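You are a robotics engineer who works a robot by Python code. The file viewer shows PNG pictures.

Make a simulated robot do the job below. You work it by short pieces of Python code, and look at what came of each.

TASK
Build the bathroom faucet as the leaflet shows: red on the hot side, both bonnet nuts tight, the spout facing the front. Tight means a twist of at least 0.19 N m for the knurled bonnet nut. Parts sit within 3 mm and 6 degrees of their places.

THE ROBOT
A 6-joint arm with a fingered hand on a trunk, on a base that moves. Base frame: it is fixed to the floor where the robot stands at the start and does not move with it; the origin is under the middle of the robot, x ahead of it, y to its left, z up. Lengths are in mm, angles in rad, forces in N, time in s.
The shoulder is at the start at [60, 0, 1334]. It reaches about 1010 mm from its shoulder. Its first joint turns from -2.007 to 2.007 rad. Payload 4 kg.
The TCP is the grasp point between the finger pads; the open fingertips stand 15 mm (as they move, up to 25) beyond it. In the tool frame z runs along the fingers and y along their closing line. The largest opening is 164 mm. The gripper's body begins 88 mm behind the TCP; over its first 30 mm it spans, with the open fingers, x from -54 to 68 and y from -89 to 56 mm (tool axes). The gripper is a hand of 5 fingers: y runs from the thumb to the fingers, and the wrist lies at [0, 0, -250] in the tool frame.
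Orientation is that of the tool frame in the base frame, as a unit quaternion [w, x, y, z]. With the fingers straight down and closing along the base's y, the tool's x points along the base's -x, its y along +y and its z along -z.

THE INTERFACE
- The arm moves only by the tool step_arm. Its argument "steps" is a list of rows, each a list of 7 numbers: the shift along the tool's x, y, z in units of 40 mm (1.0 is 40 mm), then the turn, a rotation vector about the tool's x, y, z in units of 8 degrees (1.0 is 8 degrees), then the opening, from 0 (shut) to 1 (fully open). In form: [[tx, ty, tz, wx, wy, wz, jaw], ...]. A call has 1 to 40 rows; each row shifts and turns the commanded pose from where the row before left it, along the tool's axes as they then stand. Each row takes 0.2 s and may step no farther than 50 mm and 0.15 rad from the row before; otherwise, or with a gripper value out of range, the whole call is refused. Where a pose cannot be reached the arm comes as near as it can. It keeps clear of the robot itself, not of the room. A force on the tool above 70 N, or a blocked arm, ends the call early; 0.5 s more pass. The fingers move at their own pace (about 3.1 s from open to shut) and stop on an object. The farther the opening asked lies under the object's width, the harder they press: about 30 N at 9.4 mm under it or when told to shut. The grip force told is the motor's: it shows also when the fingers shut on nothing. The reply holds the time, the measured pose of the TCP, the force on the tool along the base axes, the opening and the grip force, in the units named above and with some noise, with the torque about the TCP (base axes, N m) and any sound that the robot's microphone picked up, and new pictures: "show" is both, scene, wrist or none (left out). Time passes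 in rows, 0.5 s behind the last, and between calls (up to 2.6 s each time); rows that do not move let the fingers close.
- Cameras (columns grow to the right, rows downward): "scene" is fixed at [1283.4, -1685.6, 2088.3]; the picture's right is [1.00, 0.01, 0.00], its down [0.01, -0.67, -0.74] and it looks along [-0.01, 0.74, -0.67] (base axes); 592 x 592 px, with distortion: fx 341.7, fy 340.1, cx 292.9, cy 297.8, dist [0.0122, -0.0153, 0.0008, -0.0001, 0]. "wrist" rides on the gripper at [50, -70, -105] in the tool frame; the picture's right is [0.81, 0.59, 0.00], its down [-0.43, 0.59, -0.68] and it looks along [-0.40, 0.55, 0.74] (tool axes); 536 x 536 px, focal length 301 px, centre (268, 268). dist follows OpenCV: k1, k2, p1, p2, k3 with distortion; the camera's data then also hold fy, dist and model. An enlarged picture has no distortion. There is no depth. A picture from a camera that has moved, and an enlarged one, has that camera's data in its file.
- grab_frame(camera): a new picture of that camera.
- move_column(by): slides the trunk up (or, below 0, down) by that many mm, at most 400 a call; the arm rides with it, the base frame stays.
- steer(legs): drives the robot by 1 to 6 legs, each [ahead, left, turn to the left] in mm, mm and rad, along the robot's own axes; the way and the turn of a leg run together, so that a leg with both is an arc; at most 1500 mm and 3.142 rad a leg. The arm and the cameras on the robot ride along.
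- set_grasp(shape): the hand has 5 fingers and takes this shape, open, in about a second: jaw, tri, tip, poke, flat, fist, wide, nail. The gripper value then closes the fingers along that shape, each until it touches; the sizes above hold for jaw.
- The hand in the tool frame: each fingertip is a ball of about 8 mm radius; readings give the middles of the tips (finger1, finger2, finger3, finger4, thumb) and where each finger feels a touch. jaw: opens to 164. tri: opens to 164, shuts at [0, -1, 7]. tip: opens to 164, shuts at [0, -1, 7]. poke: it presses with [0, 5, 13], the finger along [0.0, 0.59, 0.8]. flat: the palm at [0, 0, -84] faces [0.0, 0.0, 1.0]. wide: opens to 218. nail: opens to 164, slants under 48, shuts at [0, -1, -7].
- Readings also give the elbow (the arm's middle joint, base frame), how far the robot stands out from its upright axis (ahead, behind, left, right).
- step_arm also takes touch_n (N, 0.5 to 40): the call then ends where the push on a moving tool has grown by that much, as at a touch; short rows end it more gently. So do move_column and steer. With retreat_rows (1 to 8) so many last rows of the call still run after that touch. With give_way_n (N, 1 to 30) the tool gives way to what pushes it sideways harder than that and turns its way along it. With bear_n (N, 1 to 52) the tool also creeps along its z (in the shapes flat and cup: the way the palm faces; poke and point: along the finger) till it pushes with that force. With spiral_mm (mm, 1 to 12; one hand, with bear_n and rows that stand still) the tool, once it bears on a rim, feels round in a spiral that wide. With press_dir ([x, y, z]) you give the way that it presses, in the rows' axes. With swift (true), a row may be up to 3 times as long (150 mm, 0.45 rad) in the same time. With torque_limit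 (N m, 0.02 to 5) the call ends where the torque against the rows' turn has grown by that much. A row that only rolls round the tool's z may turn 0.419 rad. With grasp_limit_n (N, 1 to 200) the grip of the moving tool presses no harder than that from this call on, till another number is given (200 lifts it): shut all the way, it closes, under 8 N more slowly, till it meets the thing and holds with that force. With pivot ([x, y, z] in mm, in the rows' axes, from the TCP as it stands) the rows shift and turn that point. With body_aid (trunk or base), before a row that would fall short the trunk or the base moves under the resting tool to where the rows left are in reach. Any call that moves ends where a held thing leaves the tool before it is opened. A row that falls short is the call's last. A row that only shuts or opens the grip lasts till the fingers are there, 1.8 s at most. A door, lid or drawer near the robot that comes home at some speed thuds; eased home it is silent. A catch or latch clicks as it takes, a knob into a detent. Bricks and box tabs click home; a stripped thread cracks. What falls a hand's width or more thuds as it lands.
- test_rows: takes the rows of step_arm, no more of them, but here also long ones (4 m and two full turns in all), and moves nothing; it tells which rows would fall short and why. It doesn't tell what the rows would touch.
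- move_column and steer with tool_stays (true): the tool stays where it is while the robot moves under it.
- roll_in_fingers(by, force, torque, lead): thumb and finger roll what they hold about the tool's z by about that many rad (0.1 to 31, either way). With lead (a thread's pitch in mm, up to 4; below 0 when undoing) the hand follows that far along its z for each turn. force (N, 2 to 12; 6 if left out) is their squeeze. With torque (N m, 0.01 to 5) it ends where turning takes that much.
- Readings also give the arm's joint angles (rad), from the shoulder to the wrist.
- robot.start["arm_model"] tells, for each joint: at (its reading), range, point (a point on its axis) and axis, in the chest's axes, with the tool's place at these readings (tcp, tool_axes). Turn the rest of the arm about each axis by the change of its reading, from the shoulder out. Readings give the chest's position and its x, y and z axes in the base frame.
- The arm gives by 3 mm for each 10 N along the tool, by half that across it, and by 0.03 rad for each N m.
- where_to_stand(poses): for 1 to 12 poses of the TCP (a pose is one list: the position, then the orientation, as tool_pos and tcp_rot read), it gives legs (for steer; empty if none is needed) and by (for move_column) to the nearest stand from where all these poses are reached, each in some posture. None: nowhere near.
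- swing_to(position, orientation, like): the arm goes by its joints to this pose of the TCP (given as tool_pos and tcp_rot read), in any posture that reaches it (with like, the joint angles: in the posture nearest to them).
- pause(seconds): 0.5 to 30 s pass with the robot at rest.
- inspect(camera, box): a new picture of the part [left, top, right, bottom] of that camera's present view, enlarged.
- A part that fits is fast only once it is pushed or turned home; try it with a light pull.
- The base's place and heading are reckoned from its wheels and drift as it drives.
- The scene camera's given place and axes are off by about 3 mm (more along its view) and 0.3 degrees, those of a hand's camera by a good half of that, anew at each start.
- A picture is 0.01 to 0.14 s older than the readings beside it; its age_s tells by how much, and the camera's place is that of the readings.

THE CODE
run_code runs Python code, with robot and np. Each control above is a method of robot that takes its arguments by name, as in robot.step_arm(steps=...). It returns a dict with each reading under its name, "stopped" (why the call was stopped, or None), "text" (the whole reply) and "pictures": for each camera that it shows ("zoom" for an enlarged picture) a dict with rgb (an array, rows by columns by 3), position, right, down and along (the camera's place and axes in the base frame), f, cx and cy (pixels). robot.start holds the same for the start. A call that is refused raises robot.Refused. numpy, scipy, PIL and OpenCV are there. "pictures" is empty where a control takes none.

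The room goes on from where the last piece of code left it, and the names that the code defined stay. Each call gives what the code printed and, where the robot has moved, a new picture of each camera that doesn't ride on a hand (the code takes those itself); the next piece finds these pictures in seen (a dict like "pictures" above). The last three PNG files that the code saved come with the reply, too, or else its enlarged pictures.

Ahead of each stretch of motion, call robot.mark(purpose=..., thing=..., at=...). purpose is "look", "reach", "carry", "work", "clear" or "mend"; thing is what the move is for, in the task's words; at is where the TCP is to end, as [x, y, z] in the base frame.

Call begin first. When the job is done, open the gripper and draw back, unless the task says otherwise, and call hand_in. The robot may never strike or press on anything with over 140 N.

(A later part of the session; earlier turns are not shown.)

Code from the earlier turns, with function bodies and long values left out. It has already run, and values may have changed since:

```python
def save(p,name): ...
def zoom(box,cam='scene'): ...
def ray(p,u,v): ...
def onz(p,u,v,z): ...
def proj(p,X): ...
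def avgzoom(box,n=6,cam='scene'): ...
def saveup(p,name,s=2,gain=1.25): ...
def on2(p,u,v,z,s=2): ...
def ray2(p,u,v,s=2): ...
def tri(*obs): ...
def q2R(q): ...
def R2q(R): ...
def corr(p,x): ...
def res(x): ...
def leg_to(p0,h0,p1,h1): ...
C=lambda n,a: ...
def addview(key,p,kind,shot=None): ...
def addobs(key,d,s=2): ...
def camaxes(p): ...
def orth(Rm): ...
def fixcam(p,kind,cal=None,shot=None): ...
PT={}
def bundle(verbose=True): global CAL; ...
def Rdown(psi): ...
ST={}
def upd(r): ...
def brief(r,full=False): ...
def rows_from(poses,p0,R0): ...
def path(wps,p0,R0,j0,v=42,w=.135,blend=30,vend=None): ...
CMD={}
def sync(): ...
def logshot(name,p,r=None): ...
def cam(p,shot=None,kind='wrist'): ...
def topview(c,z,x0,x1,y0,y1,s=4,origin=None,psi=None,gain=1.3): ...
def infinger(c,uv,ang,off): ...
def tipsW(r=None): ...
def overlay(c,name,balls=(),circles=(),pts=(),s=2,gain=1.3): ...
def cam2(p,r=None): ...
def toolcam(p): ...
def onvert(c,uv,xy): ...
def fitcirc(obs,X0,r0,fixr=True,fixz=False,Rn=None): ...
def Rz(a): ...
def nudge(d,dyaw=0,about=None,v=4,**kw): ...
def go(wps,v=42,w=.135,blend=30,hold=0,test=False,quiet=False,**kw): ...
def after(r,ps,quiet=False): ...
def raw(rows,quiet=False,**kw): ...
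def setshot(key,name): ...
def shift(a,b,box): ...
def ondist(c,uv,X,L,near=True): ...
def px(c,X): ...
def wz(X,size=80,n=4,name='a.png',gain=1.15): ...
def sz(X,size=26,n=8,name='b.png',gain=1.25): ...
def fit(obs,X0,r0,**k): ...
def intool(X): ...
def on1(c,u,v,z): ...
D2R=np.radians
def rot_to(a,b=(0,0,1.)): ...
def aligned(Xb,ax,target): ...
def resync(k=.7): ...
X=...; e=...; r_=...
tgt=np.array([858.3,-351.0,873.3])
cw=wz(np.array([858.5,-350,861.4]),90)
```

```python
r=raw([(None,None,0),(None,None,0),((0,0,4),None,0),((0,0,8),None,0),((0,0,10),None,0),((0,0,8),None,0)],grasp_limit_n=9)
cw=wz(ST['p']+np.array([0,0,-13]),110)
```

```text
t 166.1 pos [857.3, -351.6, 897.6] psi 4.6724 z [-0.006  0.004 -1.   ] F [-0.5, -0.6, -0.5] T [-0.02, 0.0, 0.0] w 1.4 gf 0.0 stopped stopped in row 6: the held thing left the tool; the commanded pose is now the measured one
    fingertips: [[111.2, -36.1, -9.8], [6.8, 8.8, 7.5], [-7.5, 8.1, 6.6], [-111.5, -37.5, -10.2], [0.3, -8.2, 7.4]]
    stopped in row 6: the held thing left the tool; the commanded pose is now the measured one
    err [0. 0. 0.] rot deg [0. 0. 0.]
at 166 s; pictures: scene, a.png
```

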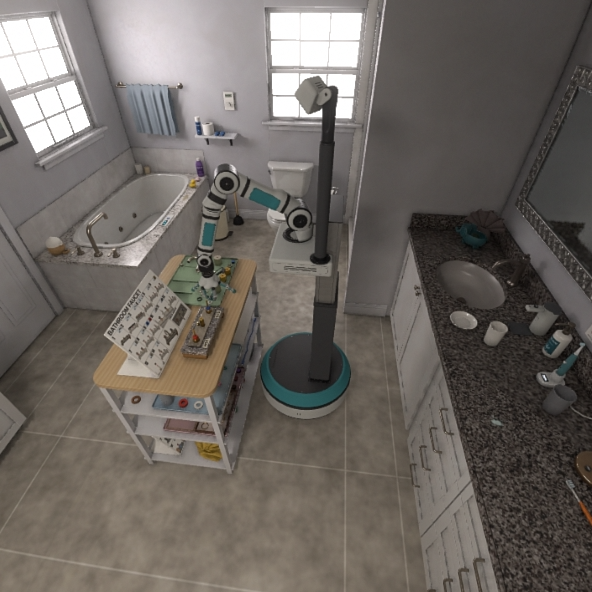

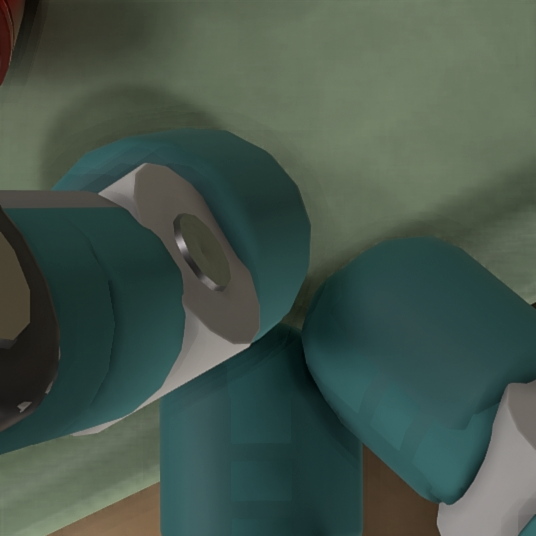

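```python
p=robot.grab_frame(camera='wrist')['pictures']['wrist']; saveup(p,'a.png',2,1.1)
cs=sz(np.array([860,-350,861.4]),40)
print(ST['r']['text'])
```

```text
t: 166.1
tool_pos: [857.3, -351.6, 897.6]
tcp_rot: [-0.002, 1.0, -0.02, -0.003]
wrist_force: [-0.5, -0.6, -0.5]
wrist_torque: [-0.02, 0.0, 0.0]
grip_width: 1.4
finger_force: 0.0
shape: tip
fingertips: [[111.2, -36.1, -9.8], [6.8, 8.8, 7.5], [-7.5, 8.1, 6.6], [-111.5, -37.5, -10.2], [0.3, -8.2, 7.4]]
joint angles: [-0.293, 0.894, 0.0, 1.955, -0.005, 0.286, -1.34]
elbow: [1012.7, -324.9, 1522.9]
joints allow a turn about the tool's z of: [4.363, -1.571]
trunk travel left (down, up): [-862.0, 128.0]
robot x, y, heading: [1364.7, -276.2, 3.03]
stands out: [624.0, 310.0, 309.0, 308.0]
chest position: [1363.4, -277.0, 1333.6]
chest axes: [[-0.9941, 0.1082, -0.0019], [-0.1082, -0.9941, -0.0015], [-0.002, -0.0013, 1.0]]
stopped in row 6: the held thing left the tool; the commanded pose is now the measured one
at 166 s; pictures: a.png, b.png
```

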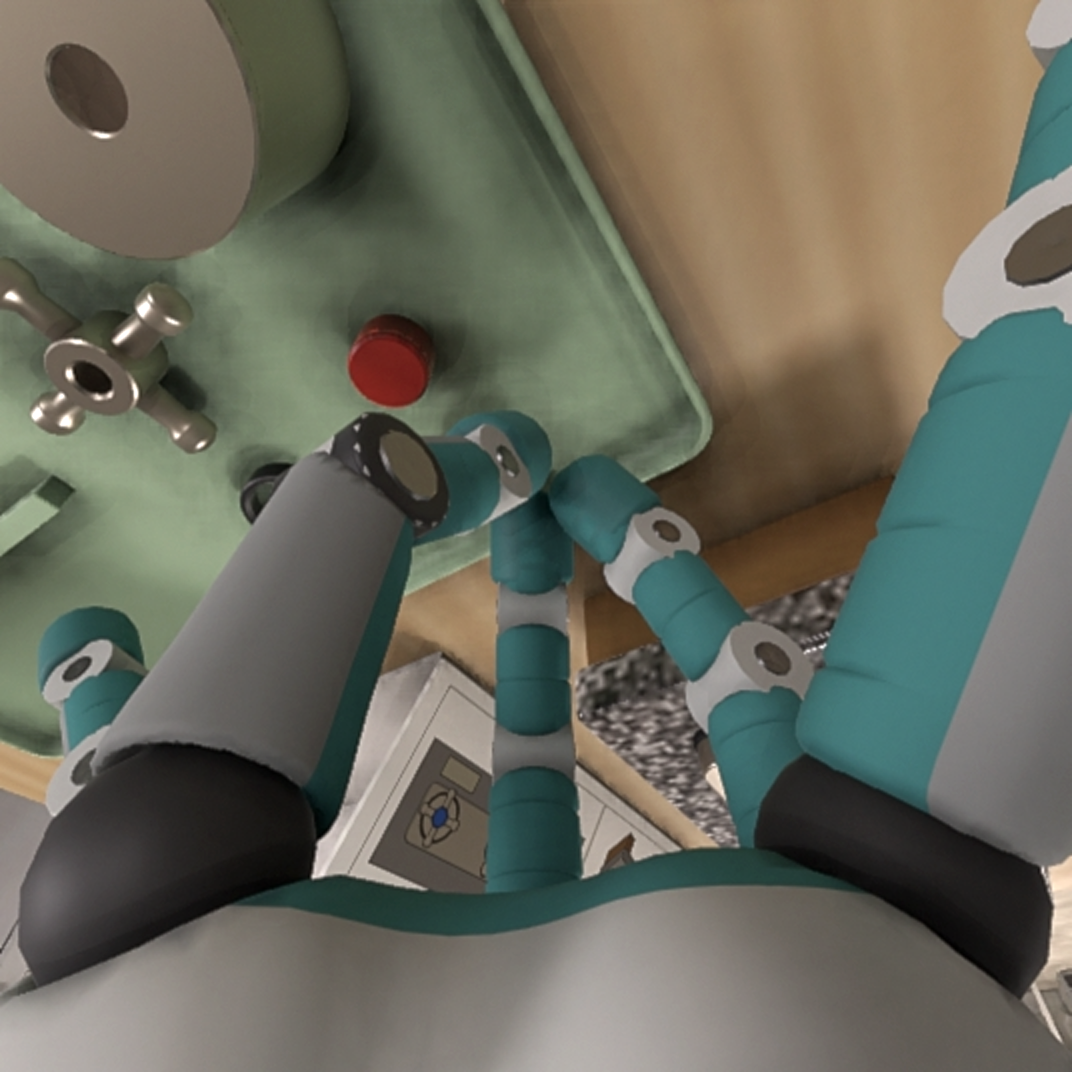

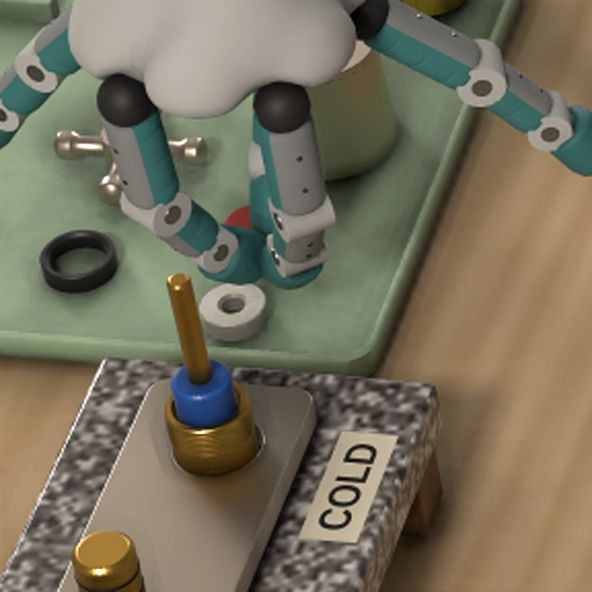

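```python
import types
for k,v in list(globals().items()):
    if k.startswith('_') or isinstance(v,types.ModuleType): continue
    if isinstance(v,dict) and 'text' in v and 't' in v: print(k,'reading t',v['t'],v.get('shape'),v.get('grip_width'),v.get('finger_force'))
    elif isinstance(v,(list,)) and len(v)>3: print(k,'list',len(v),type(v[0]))
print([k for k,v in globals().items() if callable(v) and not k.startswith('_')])
import os; print(os.getcwd(),os.listdir('.'))
```

```text
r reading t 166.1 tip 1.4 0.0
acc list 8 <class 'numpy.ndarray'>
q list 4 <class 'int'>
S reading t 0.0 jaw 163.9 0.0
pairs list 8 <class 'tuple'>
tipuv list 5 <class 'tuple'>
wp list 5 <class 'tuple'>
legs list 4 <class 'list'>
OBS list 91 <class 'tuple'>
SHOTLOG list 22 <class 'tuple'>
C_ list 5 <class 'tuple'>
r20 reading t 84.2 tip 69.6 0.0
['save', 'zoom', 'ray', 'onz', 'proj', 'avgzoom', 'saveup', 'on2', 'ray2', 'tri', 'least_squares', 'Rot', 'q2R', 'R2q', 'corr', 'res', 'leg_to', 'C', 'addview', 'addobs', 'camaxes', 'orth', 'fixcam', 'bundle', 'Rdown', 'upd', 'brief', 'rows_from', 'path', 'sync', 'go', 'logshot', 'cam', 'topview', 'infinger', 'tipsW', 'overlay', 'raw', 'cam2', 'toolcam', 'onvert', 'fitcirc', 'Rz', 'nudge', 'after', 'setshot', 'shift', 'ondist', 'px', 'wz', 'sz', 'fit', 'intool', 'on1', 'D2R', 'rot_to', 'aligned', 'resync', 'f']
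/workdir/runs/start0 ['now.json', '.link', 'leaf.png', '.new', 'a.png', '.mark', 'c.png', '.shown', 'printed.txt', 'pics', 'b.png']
at 166 s; pictures: none, as the robot has not moved
```

```python
Xw=onz(cs,233,303,861.4); print(Xw)
p=cam(cam2(p))
print('rail end',onz(p,58/2,490/2,865),'oring',onz(p,275/2,495/2,861),'f4',tipsW()[3])
robot.mark(purpose='mend',thing='washer',at=[858.5,-351,935])
sync()
r=go([(np.array([858.5,-351,936.]),Rdown(D2R(275)),40)],v=20)
r=upd(robot.set_grasp(shape='nail')); CMD['j']=1; brief(r)
```

```text
[ 838.156 -353.789  861.4  ]
rail end [ 733.802 -283.167  865.   ] oring [ 778.475 -324.619  861.   ] f4 [ 747.451 -309.715  908.623]
t 167.4 pos [859.4, -350.5, 936.1] psi 4.7984 z [-0.002 -0.004 -1.   ] F [-0.2, -0.4, -0.3] T [0.04, 0.01, -0.02] w 28.8 gf 0.1 stopped None
    fingertips: [[112.2, -36.5, -11.6], [12.8, 17.9, 5.8], [-12.3, 17.6, 6.6], [-112.6, -35.6, -11.0], [0.5, -22.5, 6.8]]
    err [0.9 0.5 0.1] rot deg [-0.23  0.1  -0.07]
t 168.4 pos [859.4, -350.7, 935.8] psi 4.7984 z [-0.002 -0.004 -1.   ] F [-0.1, 0.0, 0.0] T [0.01, -0.01, -0.02] w 156.7 gf 0.0 stopped None
    fingertips: [[112.2, -36.5, -11.6], [52.2, 71.1, 7.2], [-51.7, 71.6, 7.2], [-112.6, -35.6, -11.0], [0.7, -89.0, 6.7]]
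at 169 s; pictures: scene
```

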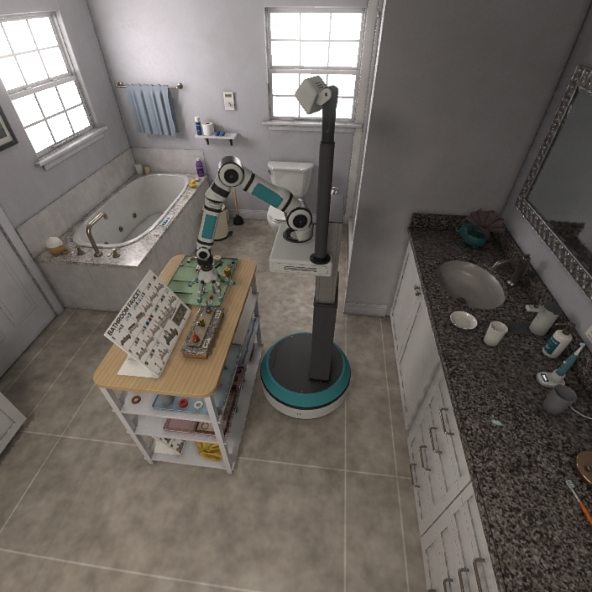

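```python
cw=wz(Xw,120)
p=robot.grab_frame(camera='wrist')['pictures']['wrist']; saveup(p,'b.png',2,1.1)
```

```text
at 169 s; pictures: a.png, b.png
```

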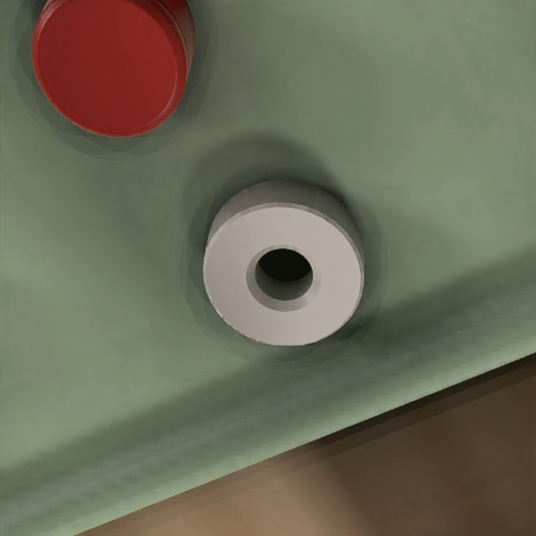

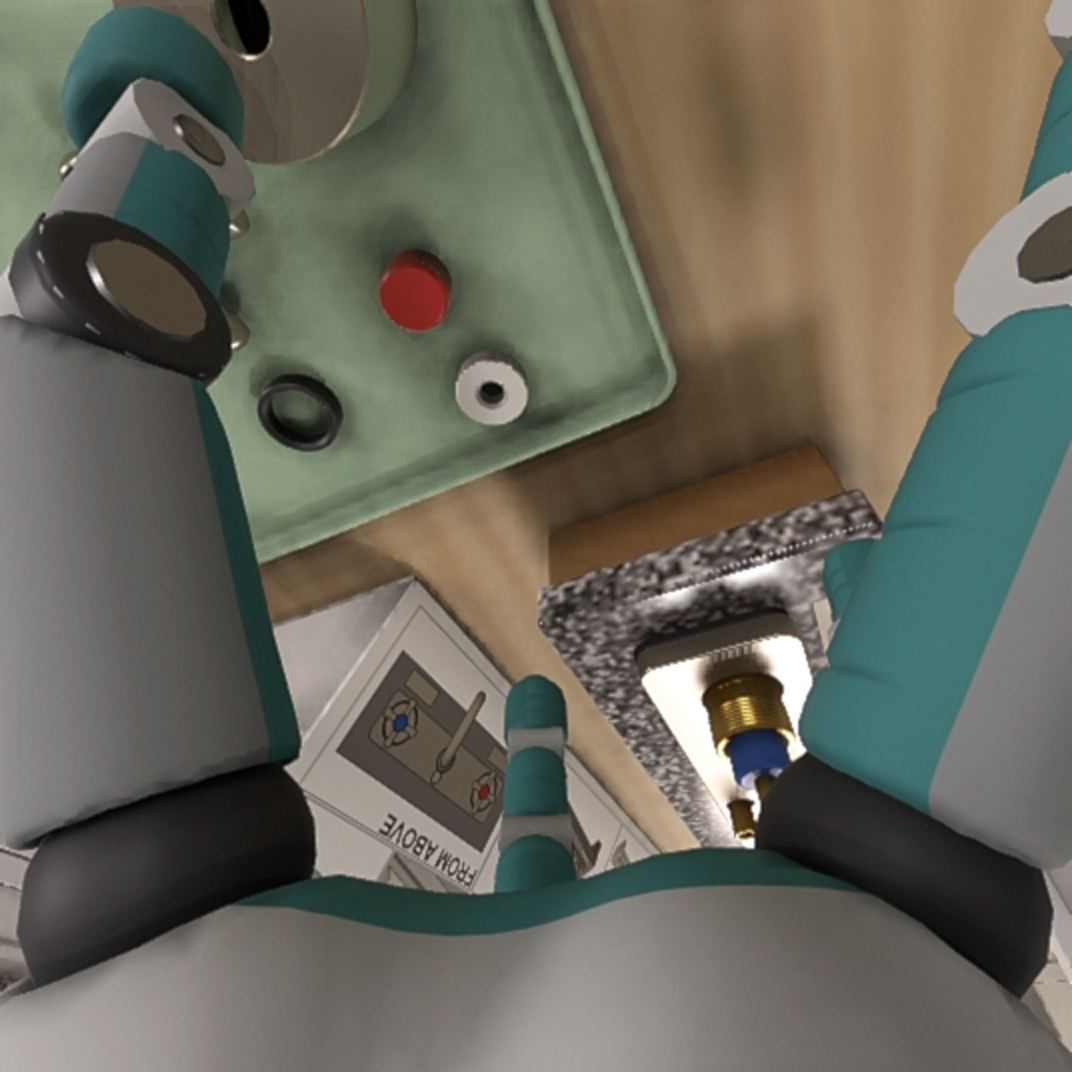

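```python
X,r_,e=fit([(cw,'e',[(363,272),(285,345),(283,204),(204,270),(340,325),(228,325)]),(cs,'c',(233,303))],Xw,11.75,fixz=False,fixr=False); print(X,r_,e)
W1=X.copy()
for uv in [(100,482),(300,410),(500,335)]: print('rim top',onz(cw,*uv,863.5))
for uv in [(100,527),(300,447),(500,368)]: print('rim outer',onz(cw,*uv,862))
for uv in [(100,440),(400,318),(520,272)]: print('rim foot',onz(cw,*uv,855))
print('cap',fit([(cw,'e',[(33,55),(118,136),(187,75),(60,115),(165,120)])],PT['capR'],9.5,fixz=True))
r=go([(np.array([842,-348,925.]),Rdown(D2R(268)),30)],v=8,hold=9)
cs=sz(ST['p']+np.array([0,0,20]),40)
p=robot.grab_frame(camera='wrist')['pictures']['wrist']; saveup(p,'a.png',2,1.1)
```

```text
[ 839.617 -355.597  862.786] 11.68 1.47
rim top [ 792.584 -371.032  863.5  ]
rim top [ 829.015 -376.196  863.5  ]
rim top [ 862.608 -380.456  863.5  ]
rim outer [ 785.336 -379.499  862.   ]
rim outer [ 824.306 -383.147  862.   ]
rim outer [ 859.463 -386.609  862.   ]
rim foot [ 792.969 -368.511  855.   ]
rim foot [ 848.571 -374.516  855.   ]
rim foot [ 868.446 -377.113  855.   ]
cap (array([ 838.528, -317.464,  865.3  ]), 9.5, 2.4)
t 171.6 pos [843.6, -348.7, 925.6] psi 4.6744 z [-0.002  0.    -1.   ] F [0.2, 0.1, -0.3] T [-0.02, 0.01, -0.01] w 30.2 gf 0.1 stopped None
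    mean force: [0.05, -0.03, 0.19]
    fingertips: [[112.8, -35.1, -11.7], [14.1, 19.5, -6.4], [-13.5, 18.4, -7.7], [-113.0, -37.4, -10.7], [-0.3, -23.4, -6.6]]
    err [ 1.6 -0.7  0.6] rot deg [ 0.    0.11 -0.18]
at 172 s; pictures: scene, b.png, a.png
```

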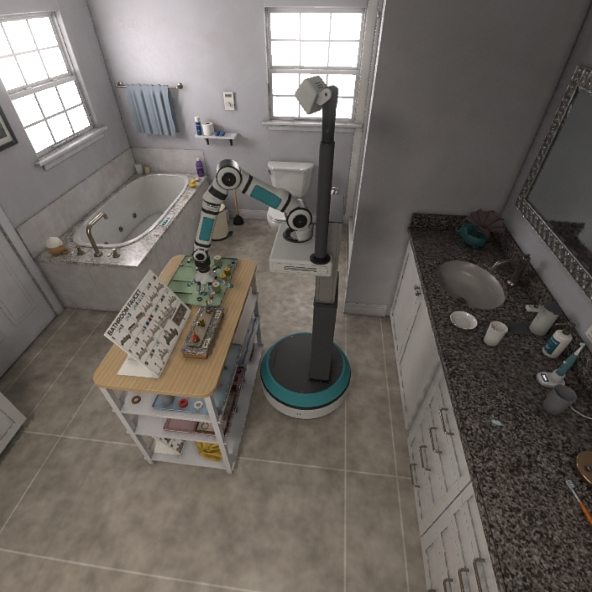

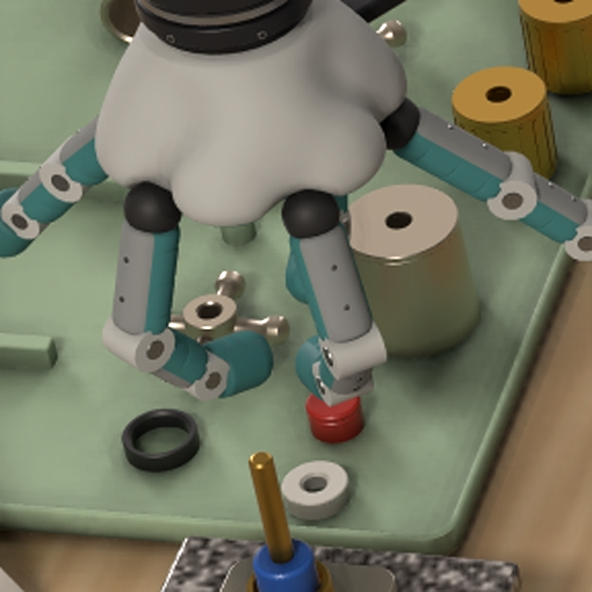

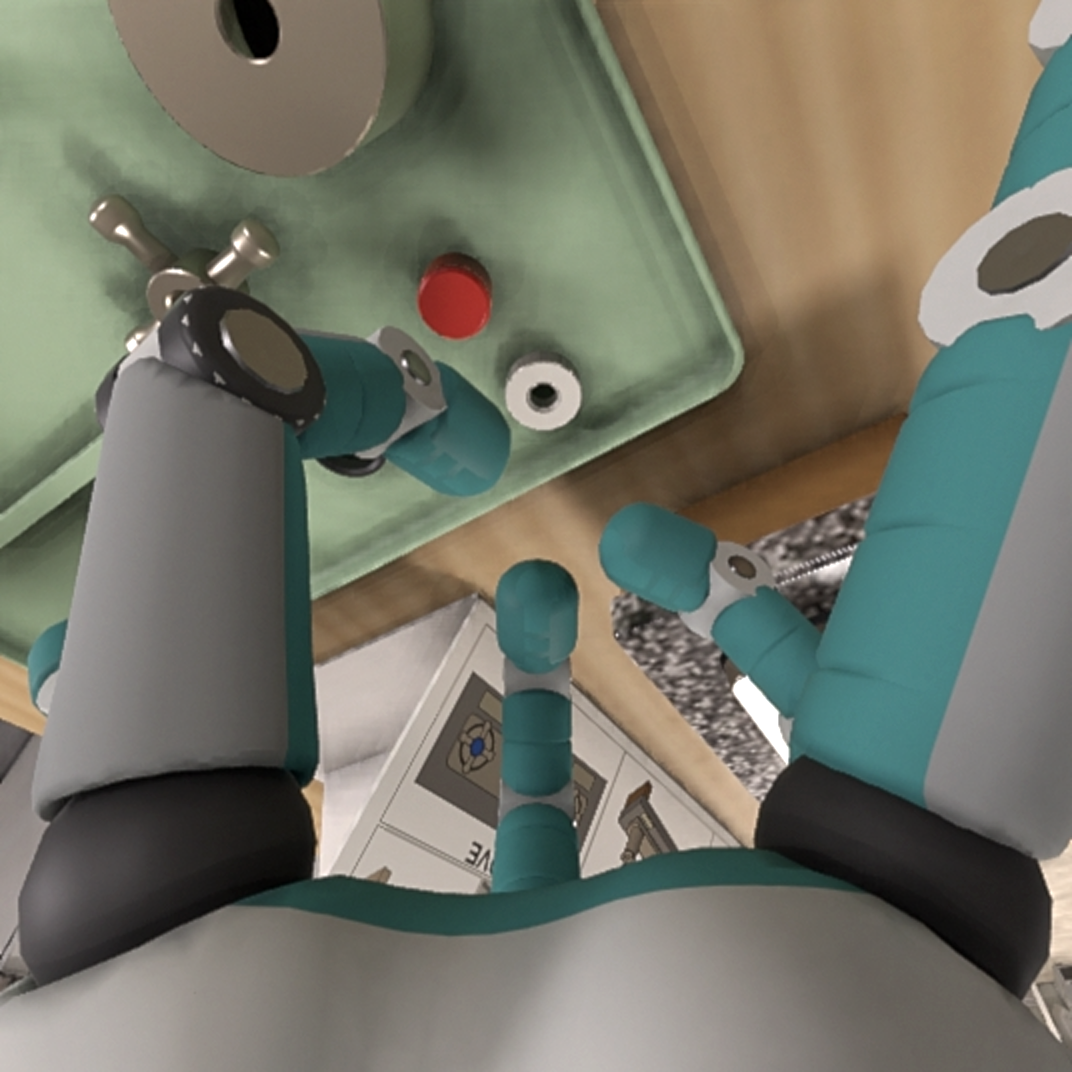

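```python
c=cam(cam2(p))
def onplane(c,u,v,ang,off):
    o,d=ray(c,u,v); o=ST['R'].T@(o-ST['p']); d=ST['R'].T@d
    e=np.array([np.sin(ang),np.cos(ang),0]); n=np.array([np.cos(ang),-np.sin(ang),0])
    if (o@n)<0: n=-n
    t=(off-o@n)/(d@n); X=o+t*d; return round(X@e,1),round(X[2],1)
for off in (8,10,12):
    print(off,'thumb dip',onplane(c,415/2,367/2,np.pi,off),'pip',onplane(c,265/2,350/2,np.pi,off+2),'f2 dip',onplane(c,742/2,567/2,D2R(36),off))
cw=wz(ST['p']+ST['R']@np.array([0,-10,-5]),200,name='a.png')
cs=sz(ST['p']+np.array([-15,-15,10]),27)
```

```text
8 thumb dip (np.float64(43.5), np.float64(-14.1)) pip (np.float64(62.6), np.float64(-43.0)) f2 dip (np.float64(43.9), np.float64(-14.7))
10 thumb dip (np.float64(44.6), np.float64(-18.3)) pip (np.float64(62.9), np.float64(-46.0)) f2 dip (np.float64(42.0), np.float64(-17.1))
12 thumb dip (np.float64(45.8), np.float64(-22.5)) pip (np.float64(63.2), np.float64(-49.0)) f2 dip (np.float64(40.1), np.float64(-19.5))
at 172 s; pictures: a.png, b.png
```

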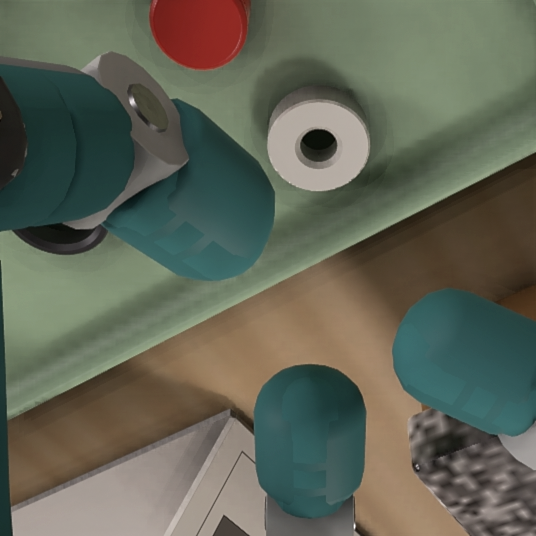

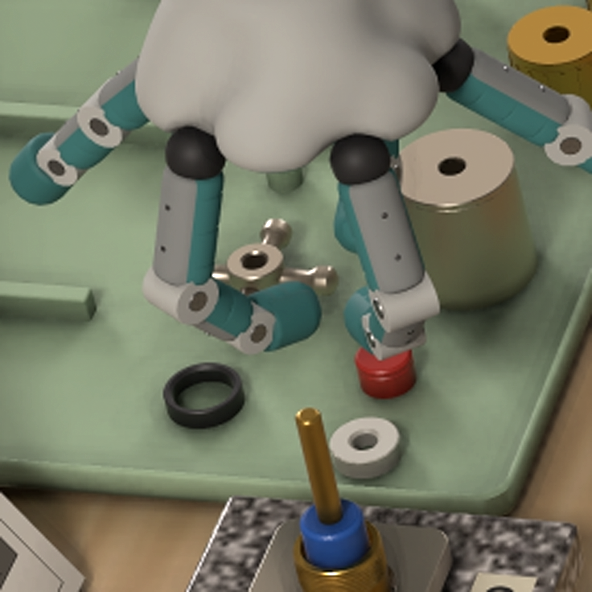

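```python
robot.mark(purpose='mend',thing='washer',at=[839.6,-355.6,864])
r=go([(np.array([839.3,-355.3,885.]),Rdown(D2R(272)),12),(np.array([839.3,-355.3,872.]),None,12)],v=12,hold=1,touch_n=5)
cw=wz(W1,110)
```

```text
t 174.6 pos [841.0, -355.5, 872.9] psi 4.7444 z [-0.004 -0.    -1.   ] F [-0.1, -0.2, 0.0] T [0.05, -0.02, 0.05] w 12.0 gf 0.0 stopped None
    fingertips: [[111.5, -36.2, -9.7], [8.4, 11.0, -6.7], [-8.4, 9.9, -7.3], [-107.3, -34.2, -6.5], [-0.6, -13.6, -7.8]]
    err [ 1.7 -0.2  0.9] rot deg [-0.    0.23 -0.17]
at 175 s; pictures: scene, a.png
```

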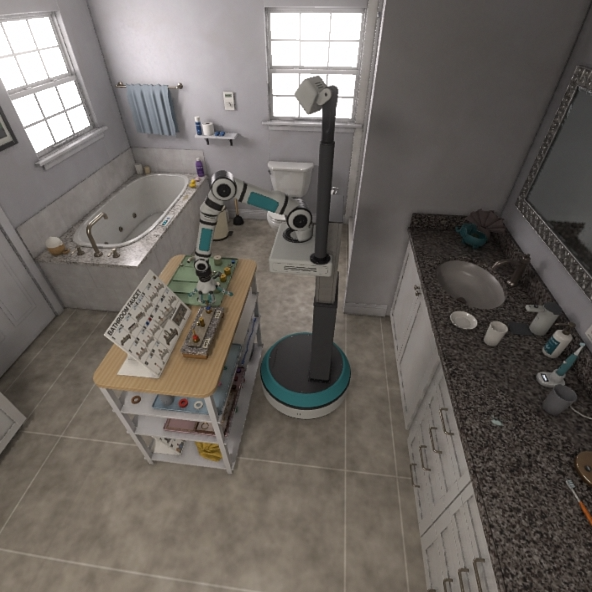

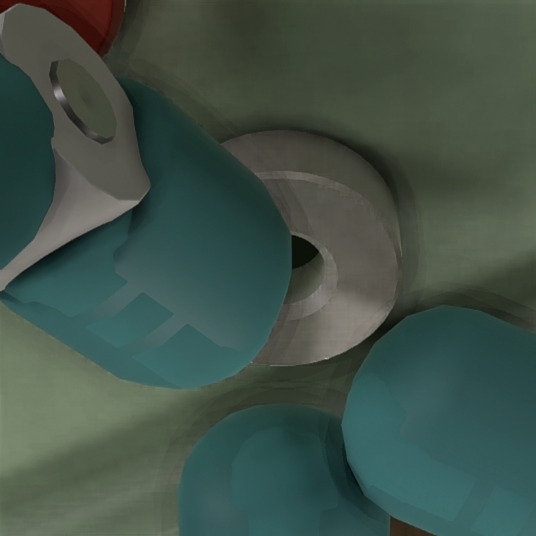

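```python
X,r_,e=fit([(cw,'e',[(399,275),(290,365),(290,177),(360,340),(365,212)])],W1,11.5,fixz=True); print(X,r_,e,intool(X))
r=go([(CMD['p']+np.array([-1.5,0,-13.]),None,None)],v=2.5,touch_n=3)
cw=wz(W1,110)
```

```text
[ 839.901 -357.15   862.786] 11.5 1.25 [-1.111  1.615 10.118]
t 176.4 pos [839.0, -355.7, 861.9] psi 4.7444 z [-0.004  0.002 -1.   ] F [0.0, 0.4, 1.0] T [-0.01, -0.02, 0.0] w 12.0 gf 0.2 stopped stopped in row 7: the force on the tool changed by as much as was asked; the commanded pose now lies on the row's line, as far along as the tool got
    fingertips: [[113.3, -36.0, -10.9], [8.4, 11.0, -6.7], [-7.9, 11.5, -7.3], [-112.7, -36.4, -10.8], [-0.6, -13.6, -7.8]]
    touch: [-, -, -, -, [1.5, -31.1, -3.5]]
    stopped in row 7: the force on the tool changed by as much as was asked; the commanded pose now lies on the row's line, as far along as the tool got
    err [ 0.9 -0.4 -0.1] rot deg [ 0.11  0.23 -0.17]
at 176 s; pictures: scene, a.png
```

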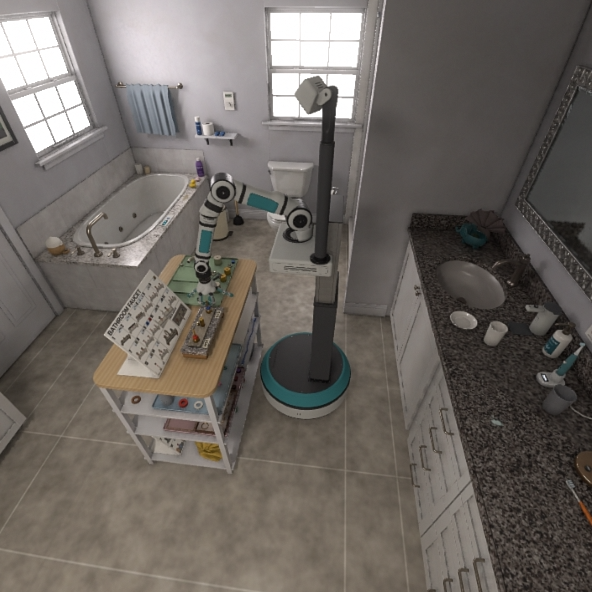

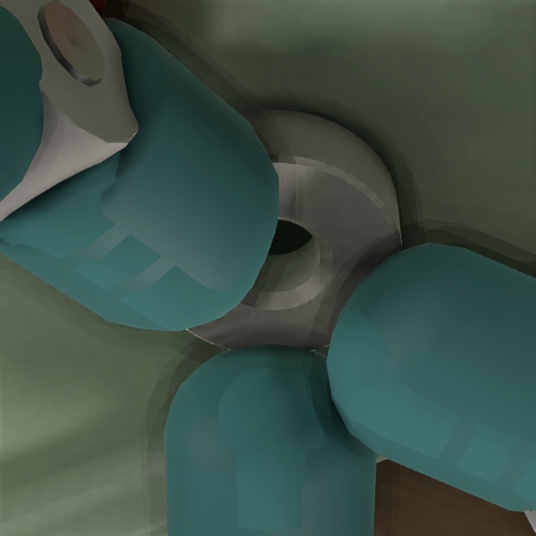

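```python
r=raw([((0,0,2),None,12),((0,0,1.5),None,12),(None,None,3),(None,None,3)])
r=go([(CMD['p']+np.array([0,0,-6.]),None,None)],v=1.5,touch_n=3)
cw=wz(W1,130)
```

```text
t 178.4 pos [838.4, -355.9, 866.4] psi 4.7444 z [-0.004 -0.    -1.   ] F [0.5, -0.3, 0.6] T [0.02, -0.02, -0.02] w 0.1 gf 8.8 stopped None
    mean force: [0.15, -0.01, 0.12]
    fingertips: [[105.4, -34.4, -4.7], [6.2, 5.2, -6.0], [-5.5, 5.3, -5.0], [-105.9, -34.7, -4.1], [0.0, -5.2, -7.2]]
    err [ 0.3 -0.6  0.9] rot deg [-0.    0.23 -0.17]
t 179.7 pos [837.3, -353.5, 864.2] psi 4.7444 z [-0.006 -0.    -1.   ] F [0.8, 0.4, 0.9] T [0.02, 0.05, -0.02] w 0.1 gf 8.7 stopped stopped in row 4: the force on the tool changed by as much as was asked; the commanded pose now lies on the row's line, as far along as the tool got
    fingertips: [[89.0, -29.1, 5.2], [6.2, 5.2, -6.0], [-5.5, 5.3, -5.0], [-93.9, -29.9, 2.1], [0.0, -5.2, -7.2]]
    stopped in row 4: the force on the tool changed by as much as was asked; the commanded pose now lies on the row's line, as far along as the tool got
    err [-0.8  1.8  0. ] rot deg [-0.01  0.34 -0.17]
at 180 s; pictures: scene, a.png
```

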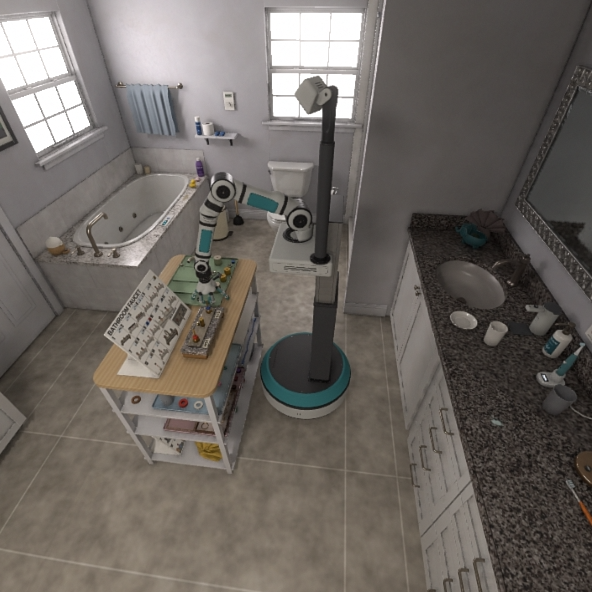

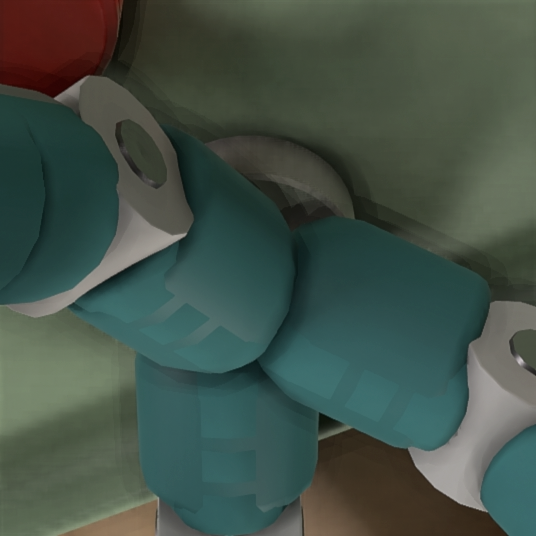

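```python
r=raw([(None,None,7)]*3)
r=go([(CMD['p']+np.array([1.5,-1.5,-5.]),None,None)],v=1.5,touch_n=3)
cw=wz(W1,130)
```

```text
t 181.0 pos [840.2, -356.1, 864.4] psi 4.7444 z [-0.004 -0.    -1.   ] F [0.3, 0.5, 0.5] T [0.02, 0.0, 0.02] w 6.5 gf 0.0 stopped None
    mean force: [0.16, -0.05, 0.13]
    fingertips: [[113.0, -38.2, -10.7], [7.0, 8.9, -7.0], [-6.8, 9.0, -6.5], [-112.2, -35.7, -11.2], [-0.2, -12.5, -6.8]]
    err [ 2.1 -0.8  0.2] rot deg [-0.    0.23 -0.17]
t 182.6 pos [839.2, -356.4, 862.2] psi 4.7444 z [-0.004  0.002 -1.   ] F [-0.3, -0.3, 1.3] T [0.02, 0.01, 0.0] w 6.7 gf 0.0 stopped stopped in row 5: the force on the tool changed by as much as was asked; the commanded pose now lies on the row's line, as far along as the tool got
    fingertips: [[113.0, -38.2, -10.7], [7.0, 8.9, -7.0], [-6.8, 9.0, -6.5], [-112.2, -35.7, -11.2], [-0.1, -11.3, -6.9]]
    touch: [-, -, -, -, [0.0, -10.5, 0.2]]
    stopped in row 5: the force on the tool changed by as much as was asked; the commanded pose now lies on the row's line, as far along as the tool got
    err [ 0.4 -0.4  0.2] rot deg [ 0.11  0.23 -0.17]
at 183 s; pictures: scene, a.png
```

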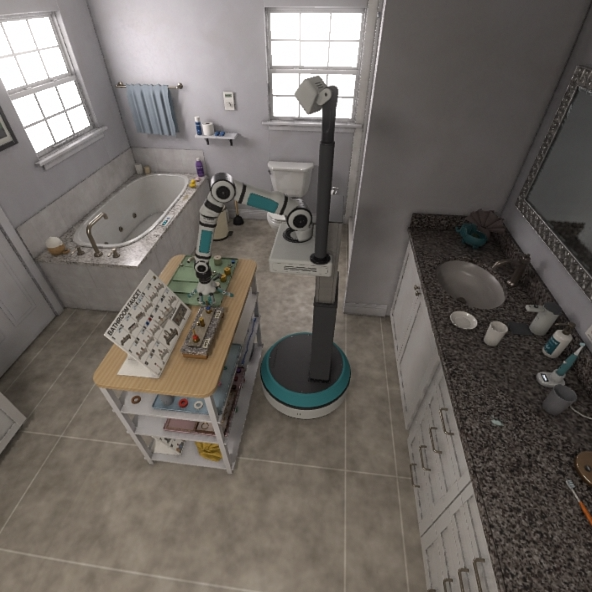

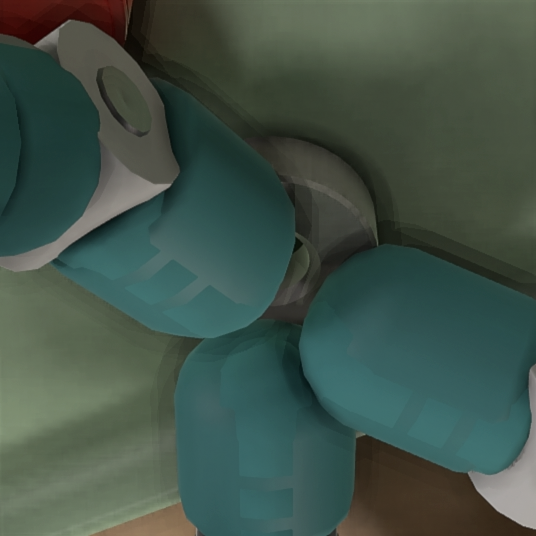

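```python
robot.mark(purpose='mend',thing='washer',at=[810,-333,862])
z=CMD['p'][2]
r=go([(np.array([824,-354.3,z]),None,None),(np.array([809.5,-332,z]),None,None)],v=4,blend=6,bear_n=3)
cw=wz(np.array([810,-332,862]),150)
```

```text
t 185.4 pos [810.0, -332.2, 862.3] psi 4.7444 z [-0.004  0.002 -1.   ] F [1.3, -1.2, 3.5] T [0.04, 0.03, -0.01] w 7.6 gf 0.1 stopped None
    fingertips: [[113.0, -38.2, -10.7], [7.1, 8.5, -7.6], [-6.8, 9.0, -6.5], [-112.2, -35.7, -11.2], [0.5, -12.2, -6.0]]
    touch: [-, -, -, -, [0.4, -33.6, -5.6]]
    err [ 0.5 -0.2  0.3] rot deg [ 0.11  0.23 -0.17]
at 186 s; pictures: scene, a.png
```

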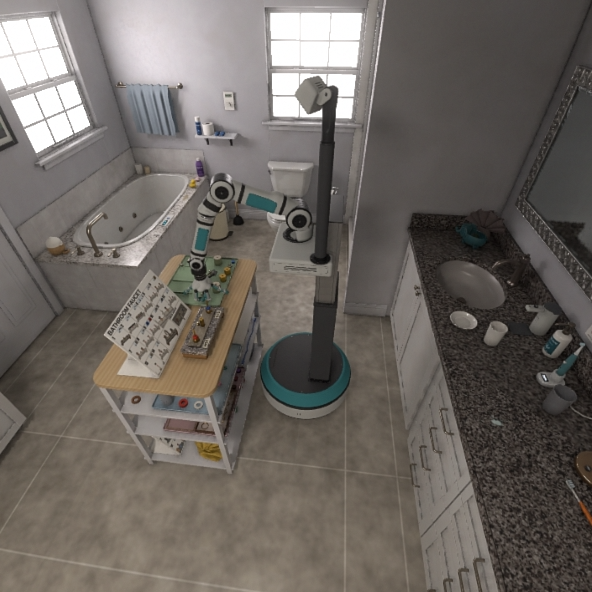

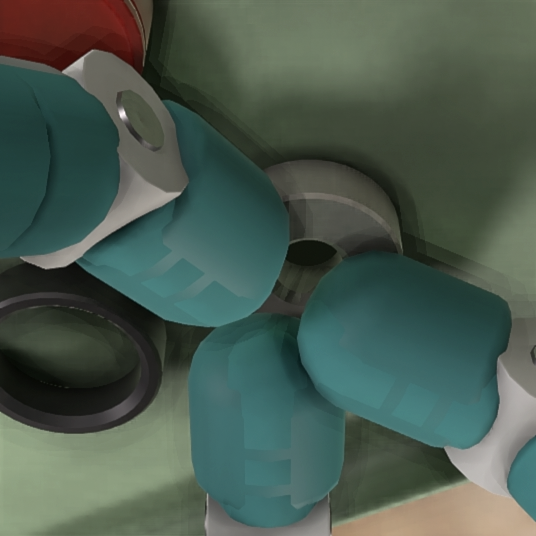

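```python
r=go([(CMD['p']+np.array([0,0,6.]),None,7),(CMD['p']+np.array([0,0,22.]),None,32)],v=4,hold=1)
p=robot.grab_frame(camera='wrist')['pictures']['wrist']; saveup(p,'a.png',2,1.1)
cs=sz(np.array([810,-320,862]),30)
```

```text
t 189.9 pos [810.0, -330.8, 883.5] psi 4.7444 z [-0.004 -0.    -1.   ] F [0.4, -0.3, 0.3] T [0.03, -0.02, -0.01] w 31.5 gf 0.0 stopped None
    fingertips: [[113.0, -38.2, -10.7], [14.1, 19.7, -6.7], [-14.4, 18.9, -7.1], [-112.2, -35.7, -11.2], [-0.1, -23.8, -7.6]]
    err [ 0.5  1.2 -0.5] rot deg [-0.    0.23 -0.17]
at 190 s; pictures: scene, a.png, b.png
```

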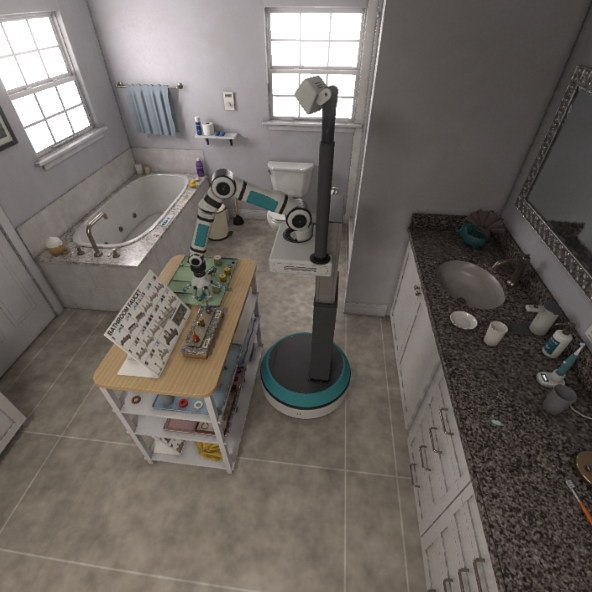

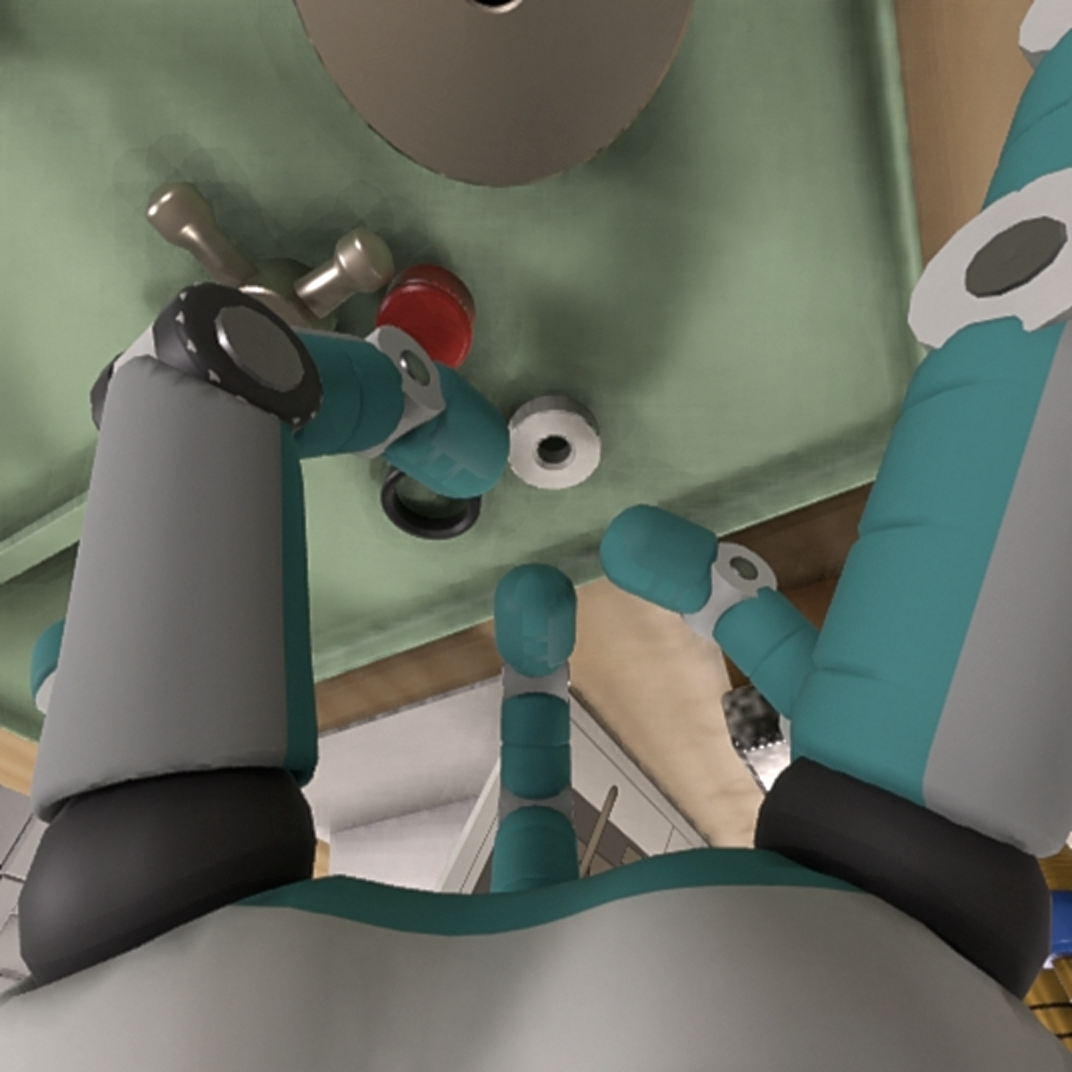

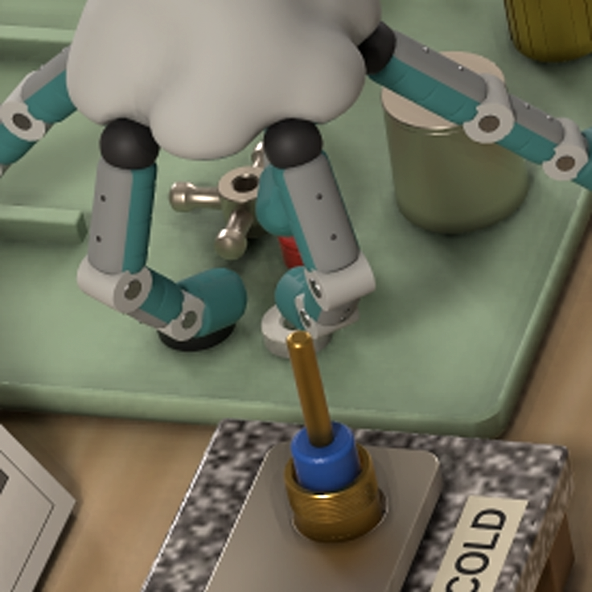

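```python
cw=wz(np.array([800,-310,862]),220)
c=cam(cam2(p))
print('washer',onz(c,555/2,449/2,862),'oring',onz(c,430/2,503/2,861.5),'cap',onz(c,425/2,328/2,865.3))
print('knob+x',onz(c,362/2,258/2,866),'knob+y',onz(c,178/2,211/2,866),'hub',onz(c,272/2,312/2,872.4))
print('scene hub',onz(cs,245,182,872.4),'knob-y',onz(cs,232,243,866),'knob-x',onz(cs,180,196,866),'rail',onz(cs,82,212,865),onz(cs,78,222,865),onz(cs,0,208,865),onz(cs,0,219,865))
print('sleeve',onz(cs,443,90,902.7), onz(c,495/2,-8/2,902.7),onz(c,500/2,185/2,902.7))
```

```text
washer [ 813.871 -334.099  862.   ] oring [ 775.911 -330.073  861.5  ] cap [ 809.158 -291.237  865.3  ]
knob+x [ 808.694 -273.652  866.   ] knob+y [ 786.643 -248.623  866.   ] hub [ 789.567 -270.248  872.4  ]
scene hub [ 783.743 -270.818  872.4  ] knob-y [ 783.508 -296.802  866.   ] knob-x [ 759.306 -271.386  866.   ] rail [ 725.695 -279.516  865.   ] [ 725.557 -285.008  865.   ] [ 695.758 -277.73   865.   ] [ 697.253 -283.758  865.   ]
sleeve [ 856.549 -254.799  902.7  ] [ 854.839 -258.449  902.7  ] [ 844.552 -273.138  902.7  ]
at 190 s; pictures: a.png
```

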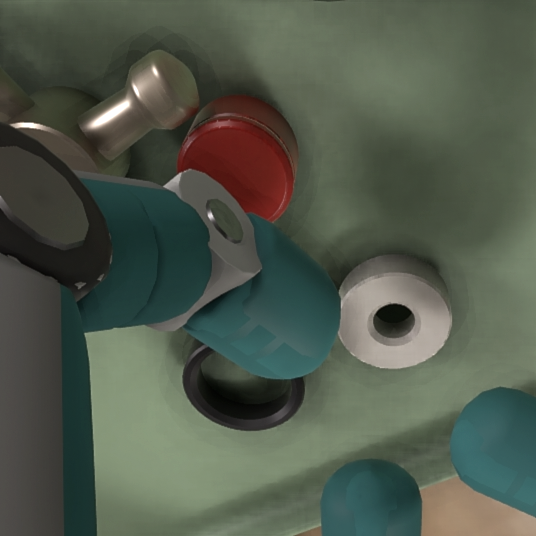

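```python
print('f1 base',onplane(cs,372,47,D2R(108),0),'pip',onplane(cs,488,123,D2R(108),9),'dip',onplane(cs,566,162,D2R(108),8))
print('f3 base',onplane(cs,129,143,D2R(-36),0),'pip',onplane(cs,132,289,D2R(-36),10),'dip',onplane(cs,188,319,D2R(-36),8))
print('thumb dip',onplane(c,415/2,368/2,np.pi,9),'pip',onplane(c,259/2,348/2,np.pi,11),'f2 dip',onplane(c,742/2,569/2,D2R(36),8),'f1 pip',onplane(c,1016/2,256/2,D2R(108),10))
cs2=sz(ST['p']+np.array([60,20,40]),30)
p2=zoom([400,0,535,200],'wrist'); saveup(p2,'a.png',1,1.1)
```

```text
f1 base (np.float64(46.2), np.float64(-87.6)) pip (np.float64(79.1), np.float64(-52.4)) dip (np.float64(103.0), np.float64(-27.5))
f3 base (np.float64(47.0), np.float64(-89.6)) pip (np.float64(66.3), np.float64(-44.0)) dip (np.float64(46.2), np.float64(-14.8))
thumb dip (np.float64(44.0), np.float64(-16.5)) pip (np.float64(63.3), np.float64(-44.9)) f2 dip (np.float64(43.7), np.float64(-15.3)) f1 pip (np.float64(79.0), np.float64(-54.9))
at 190 s; pictures: b.png, a.png
```

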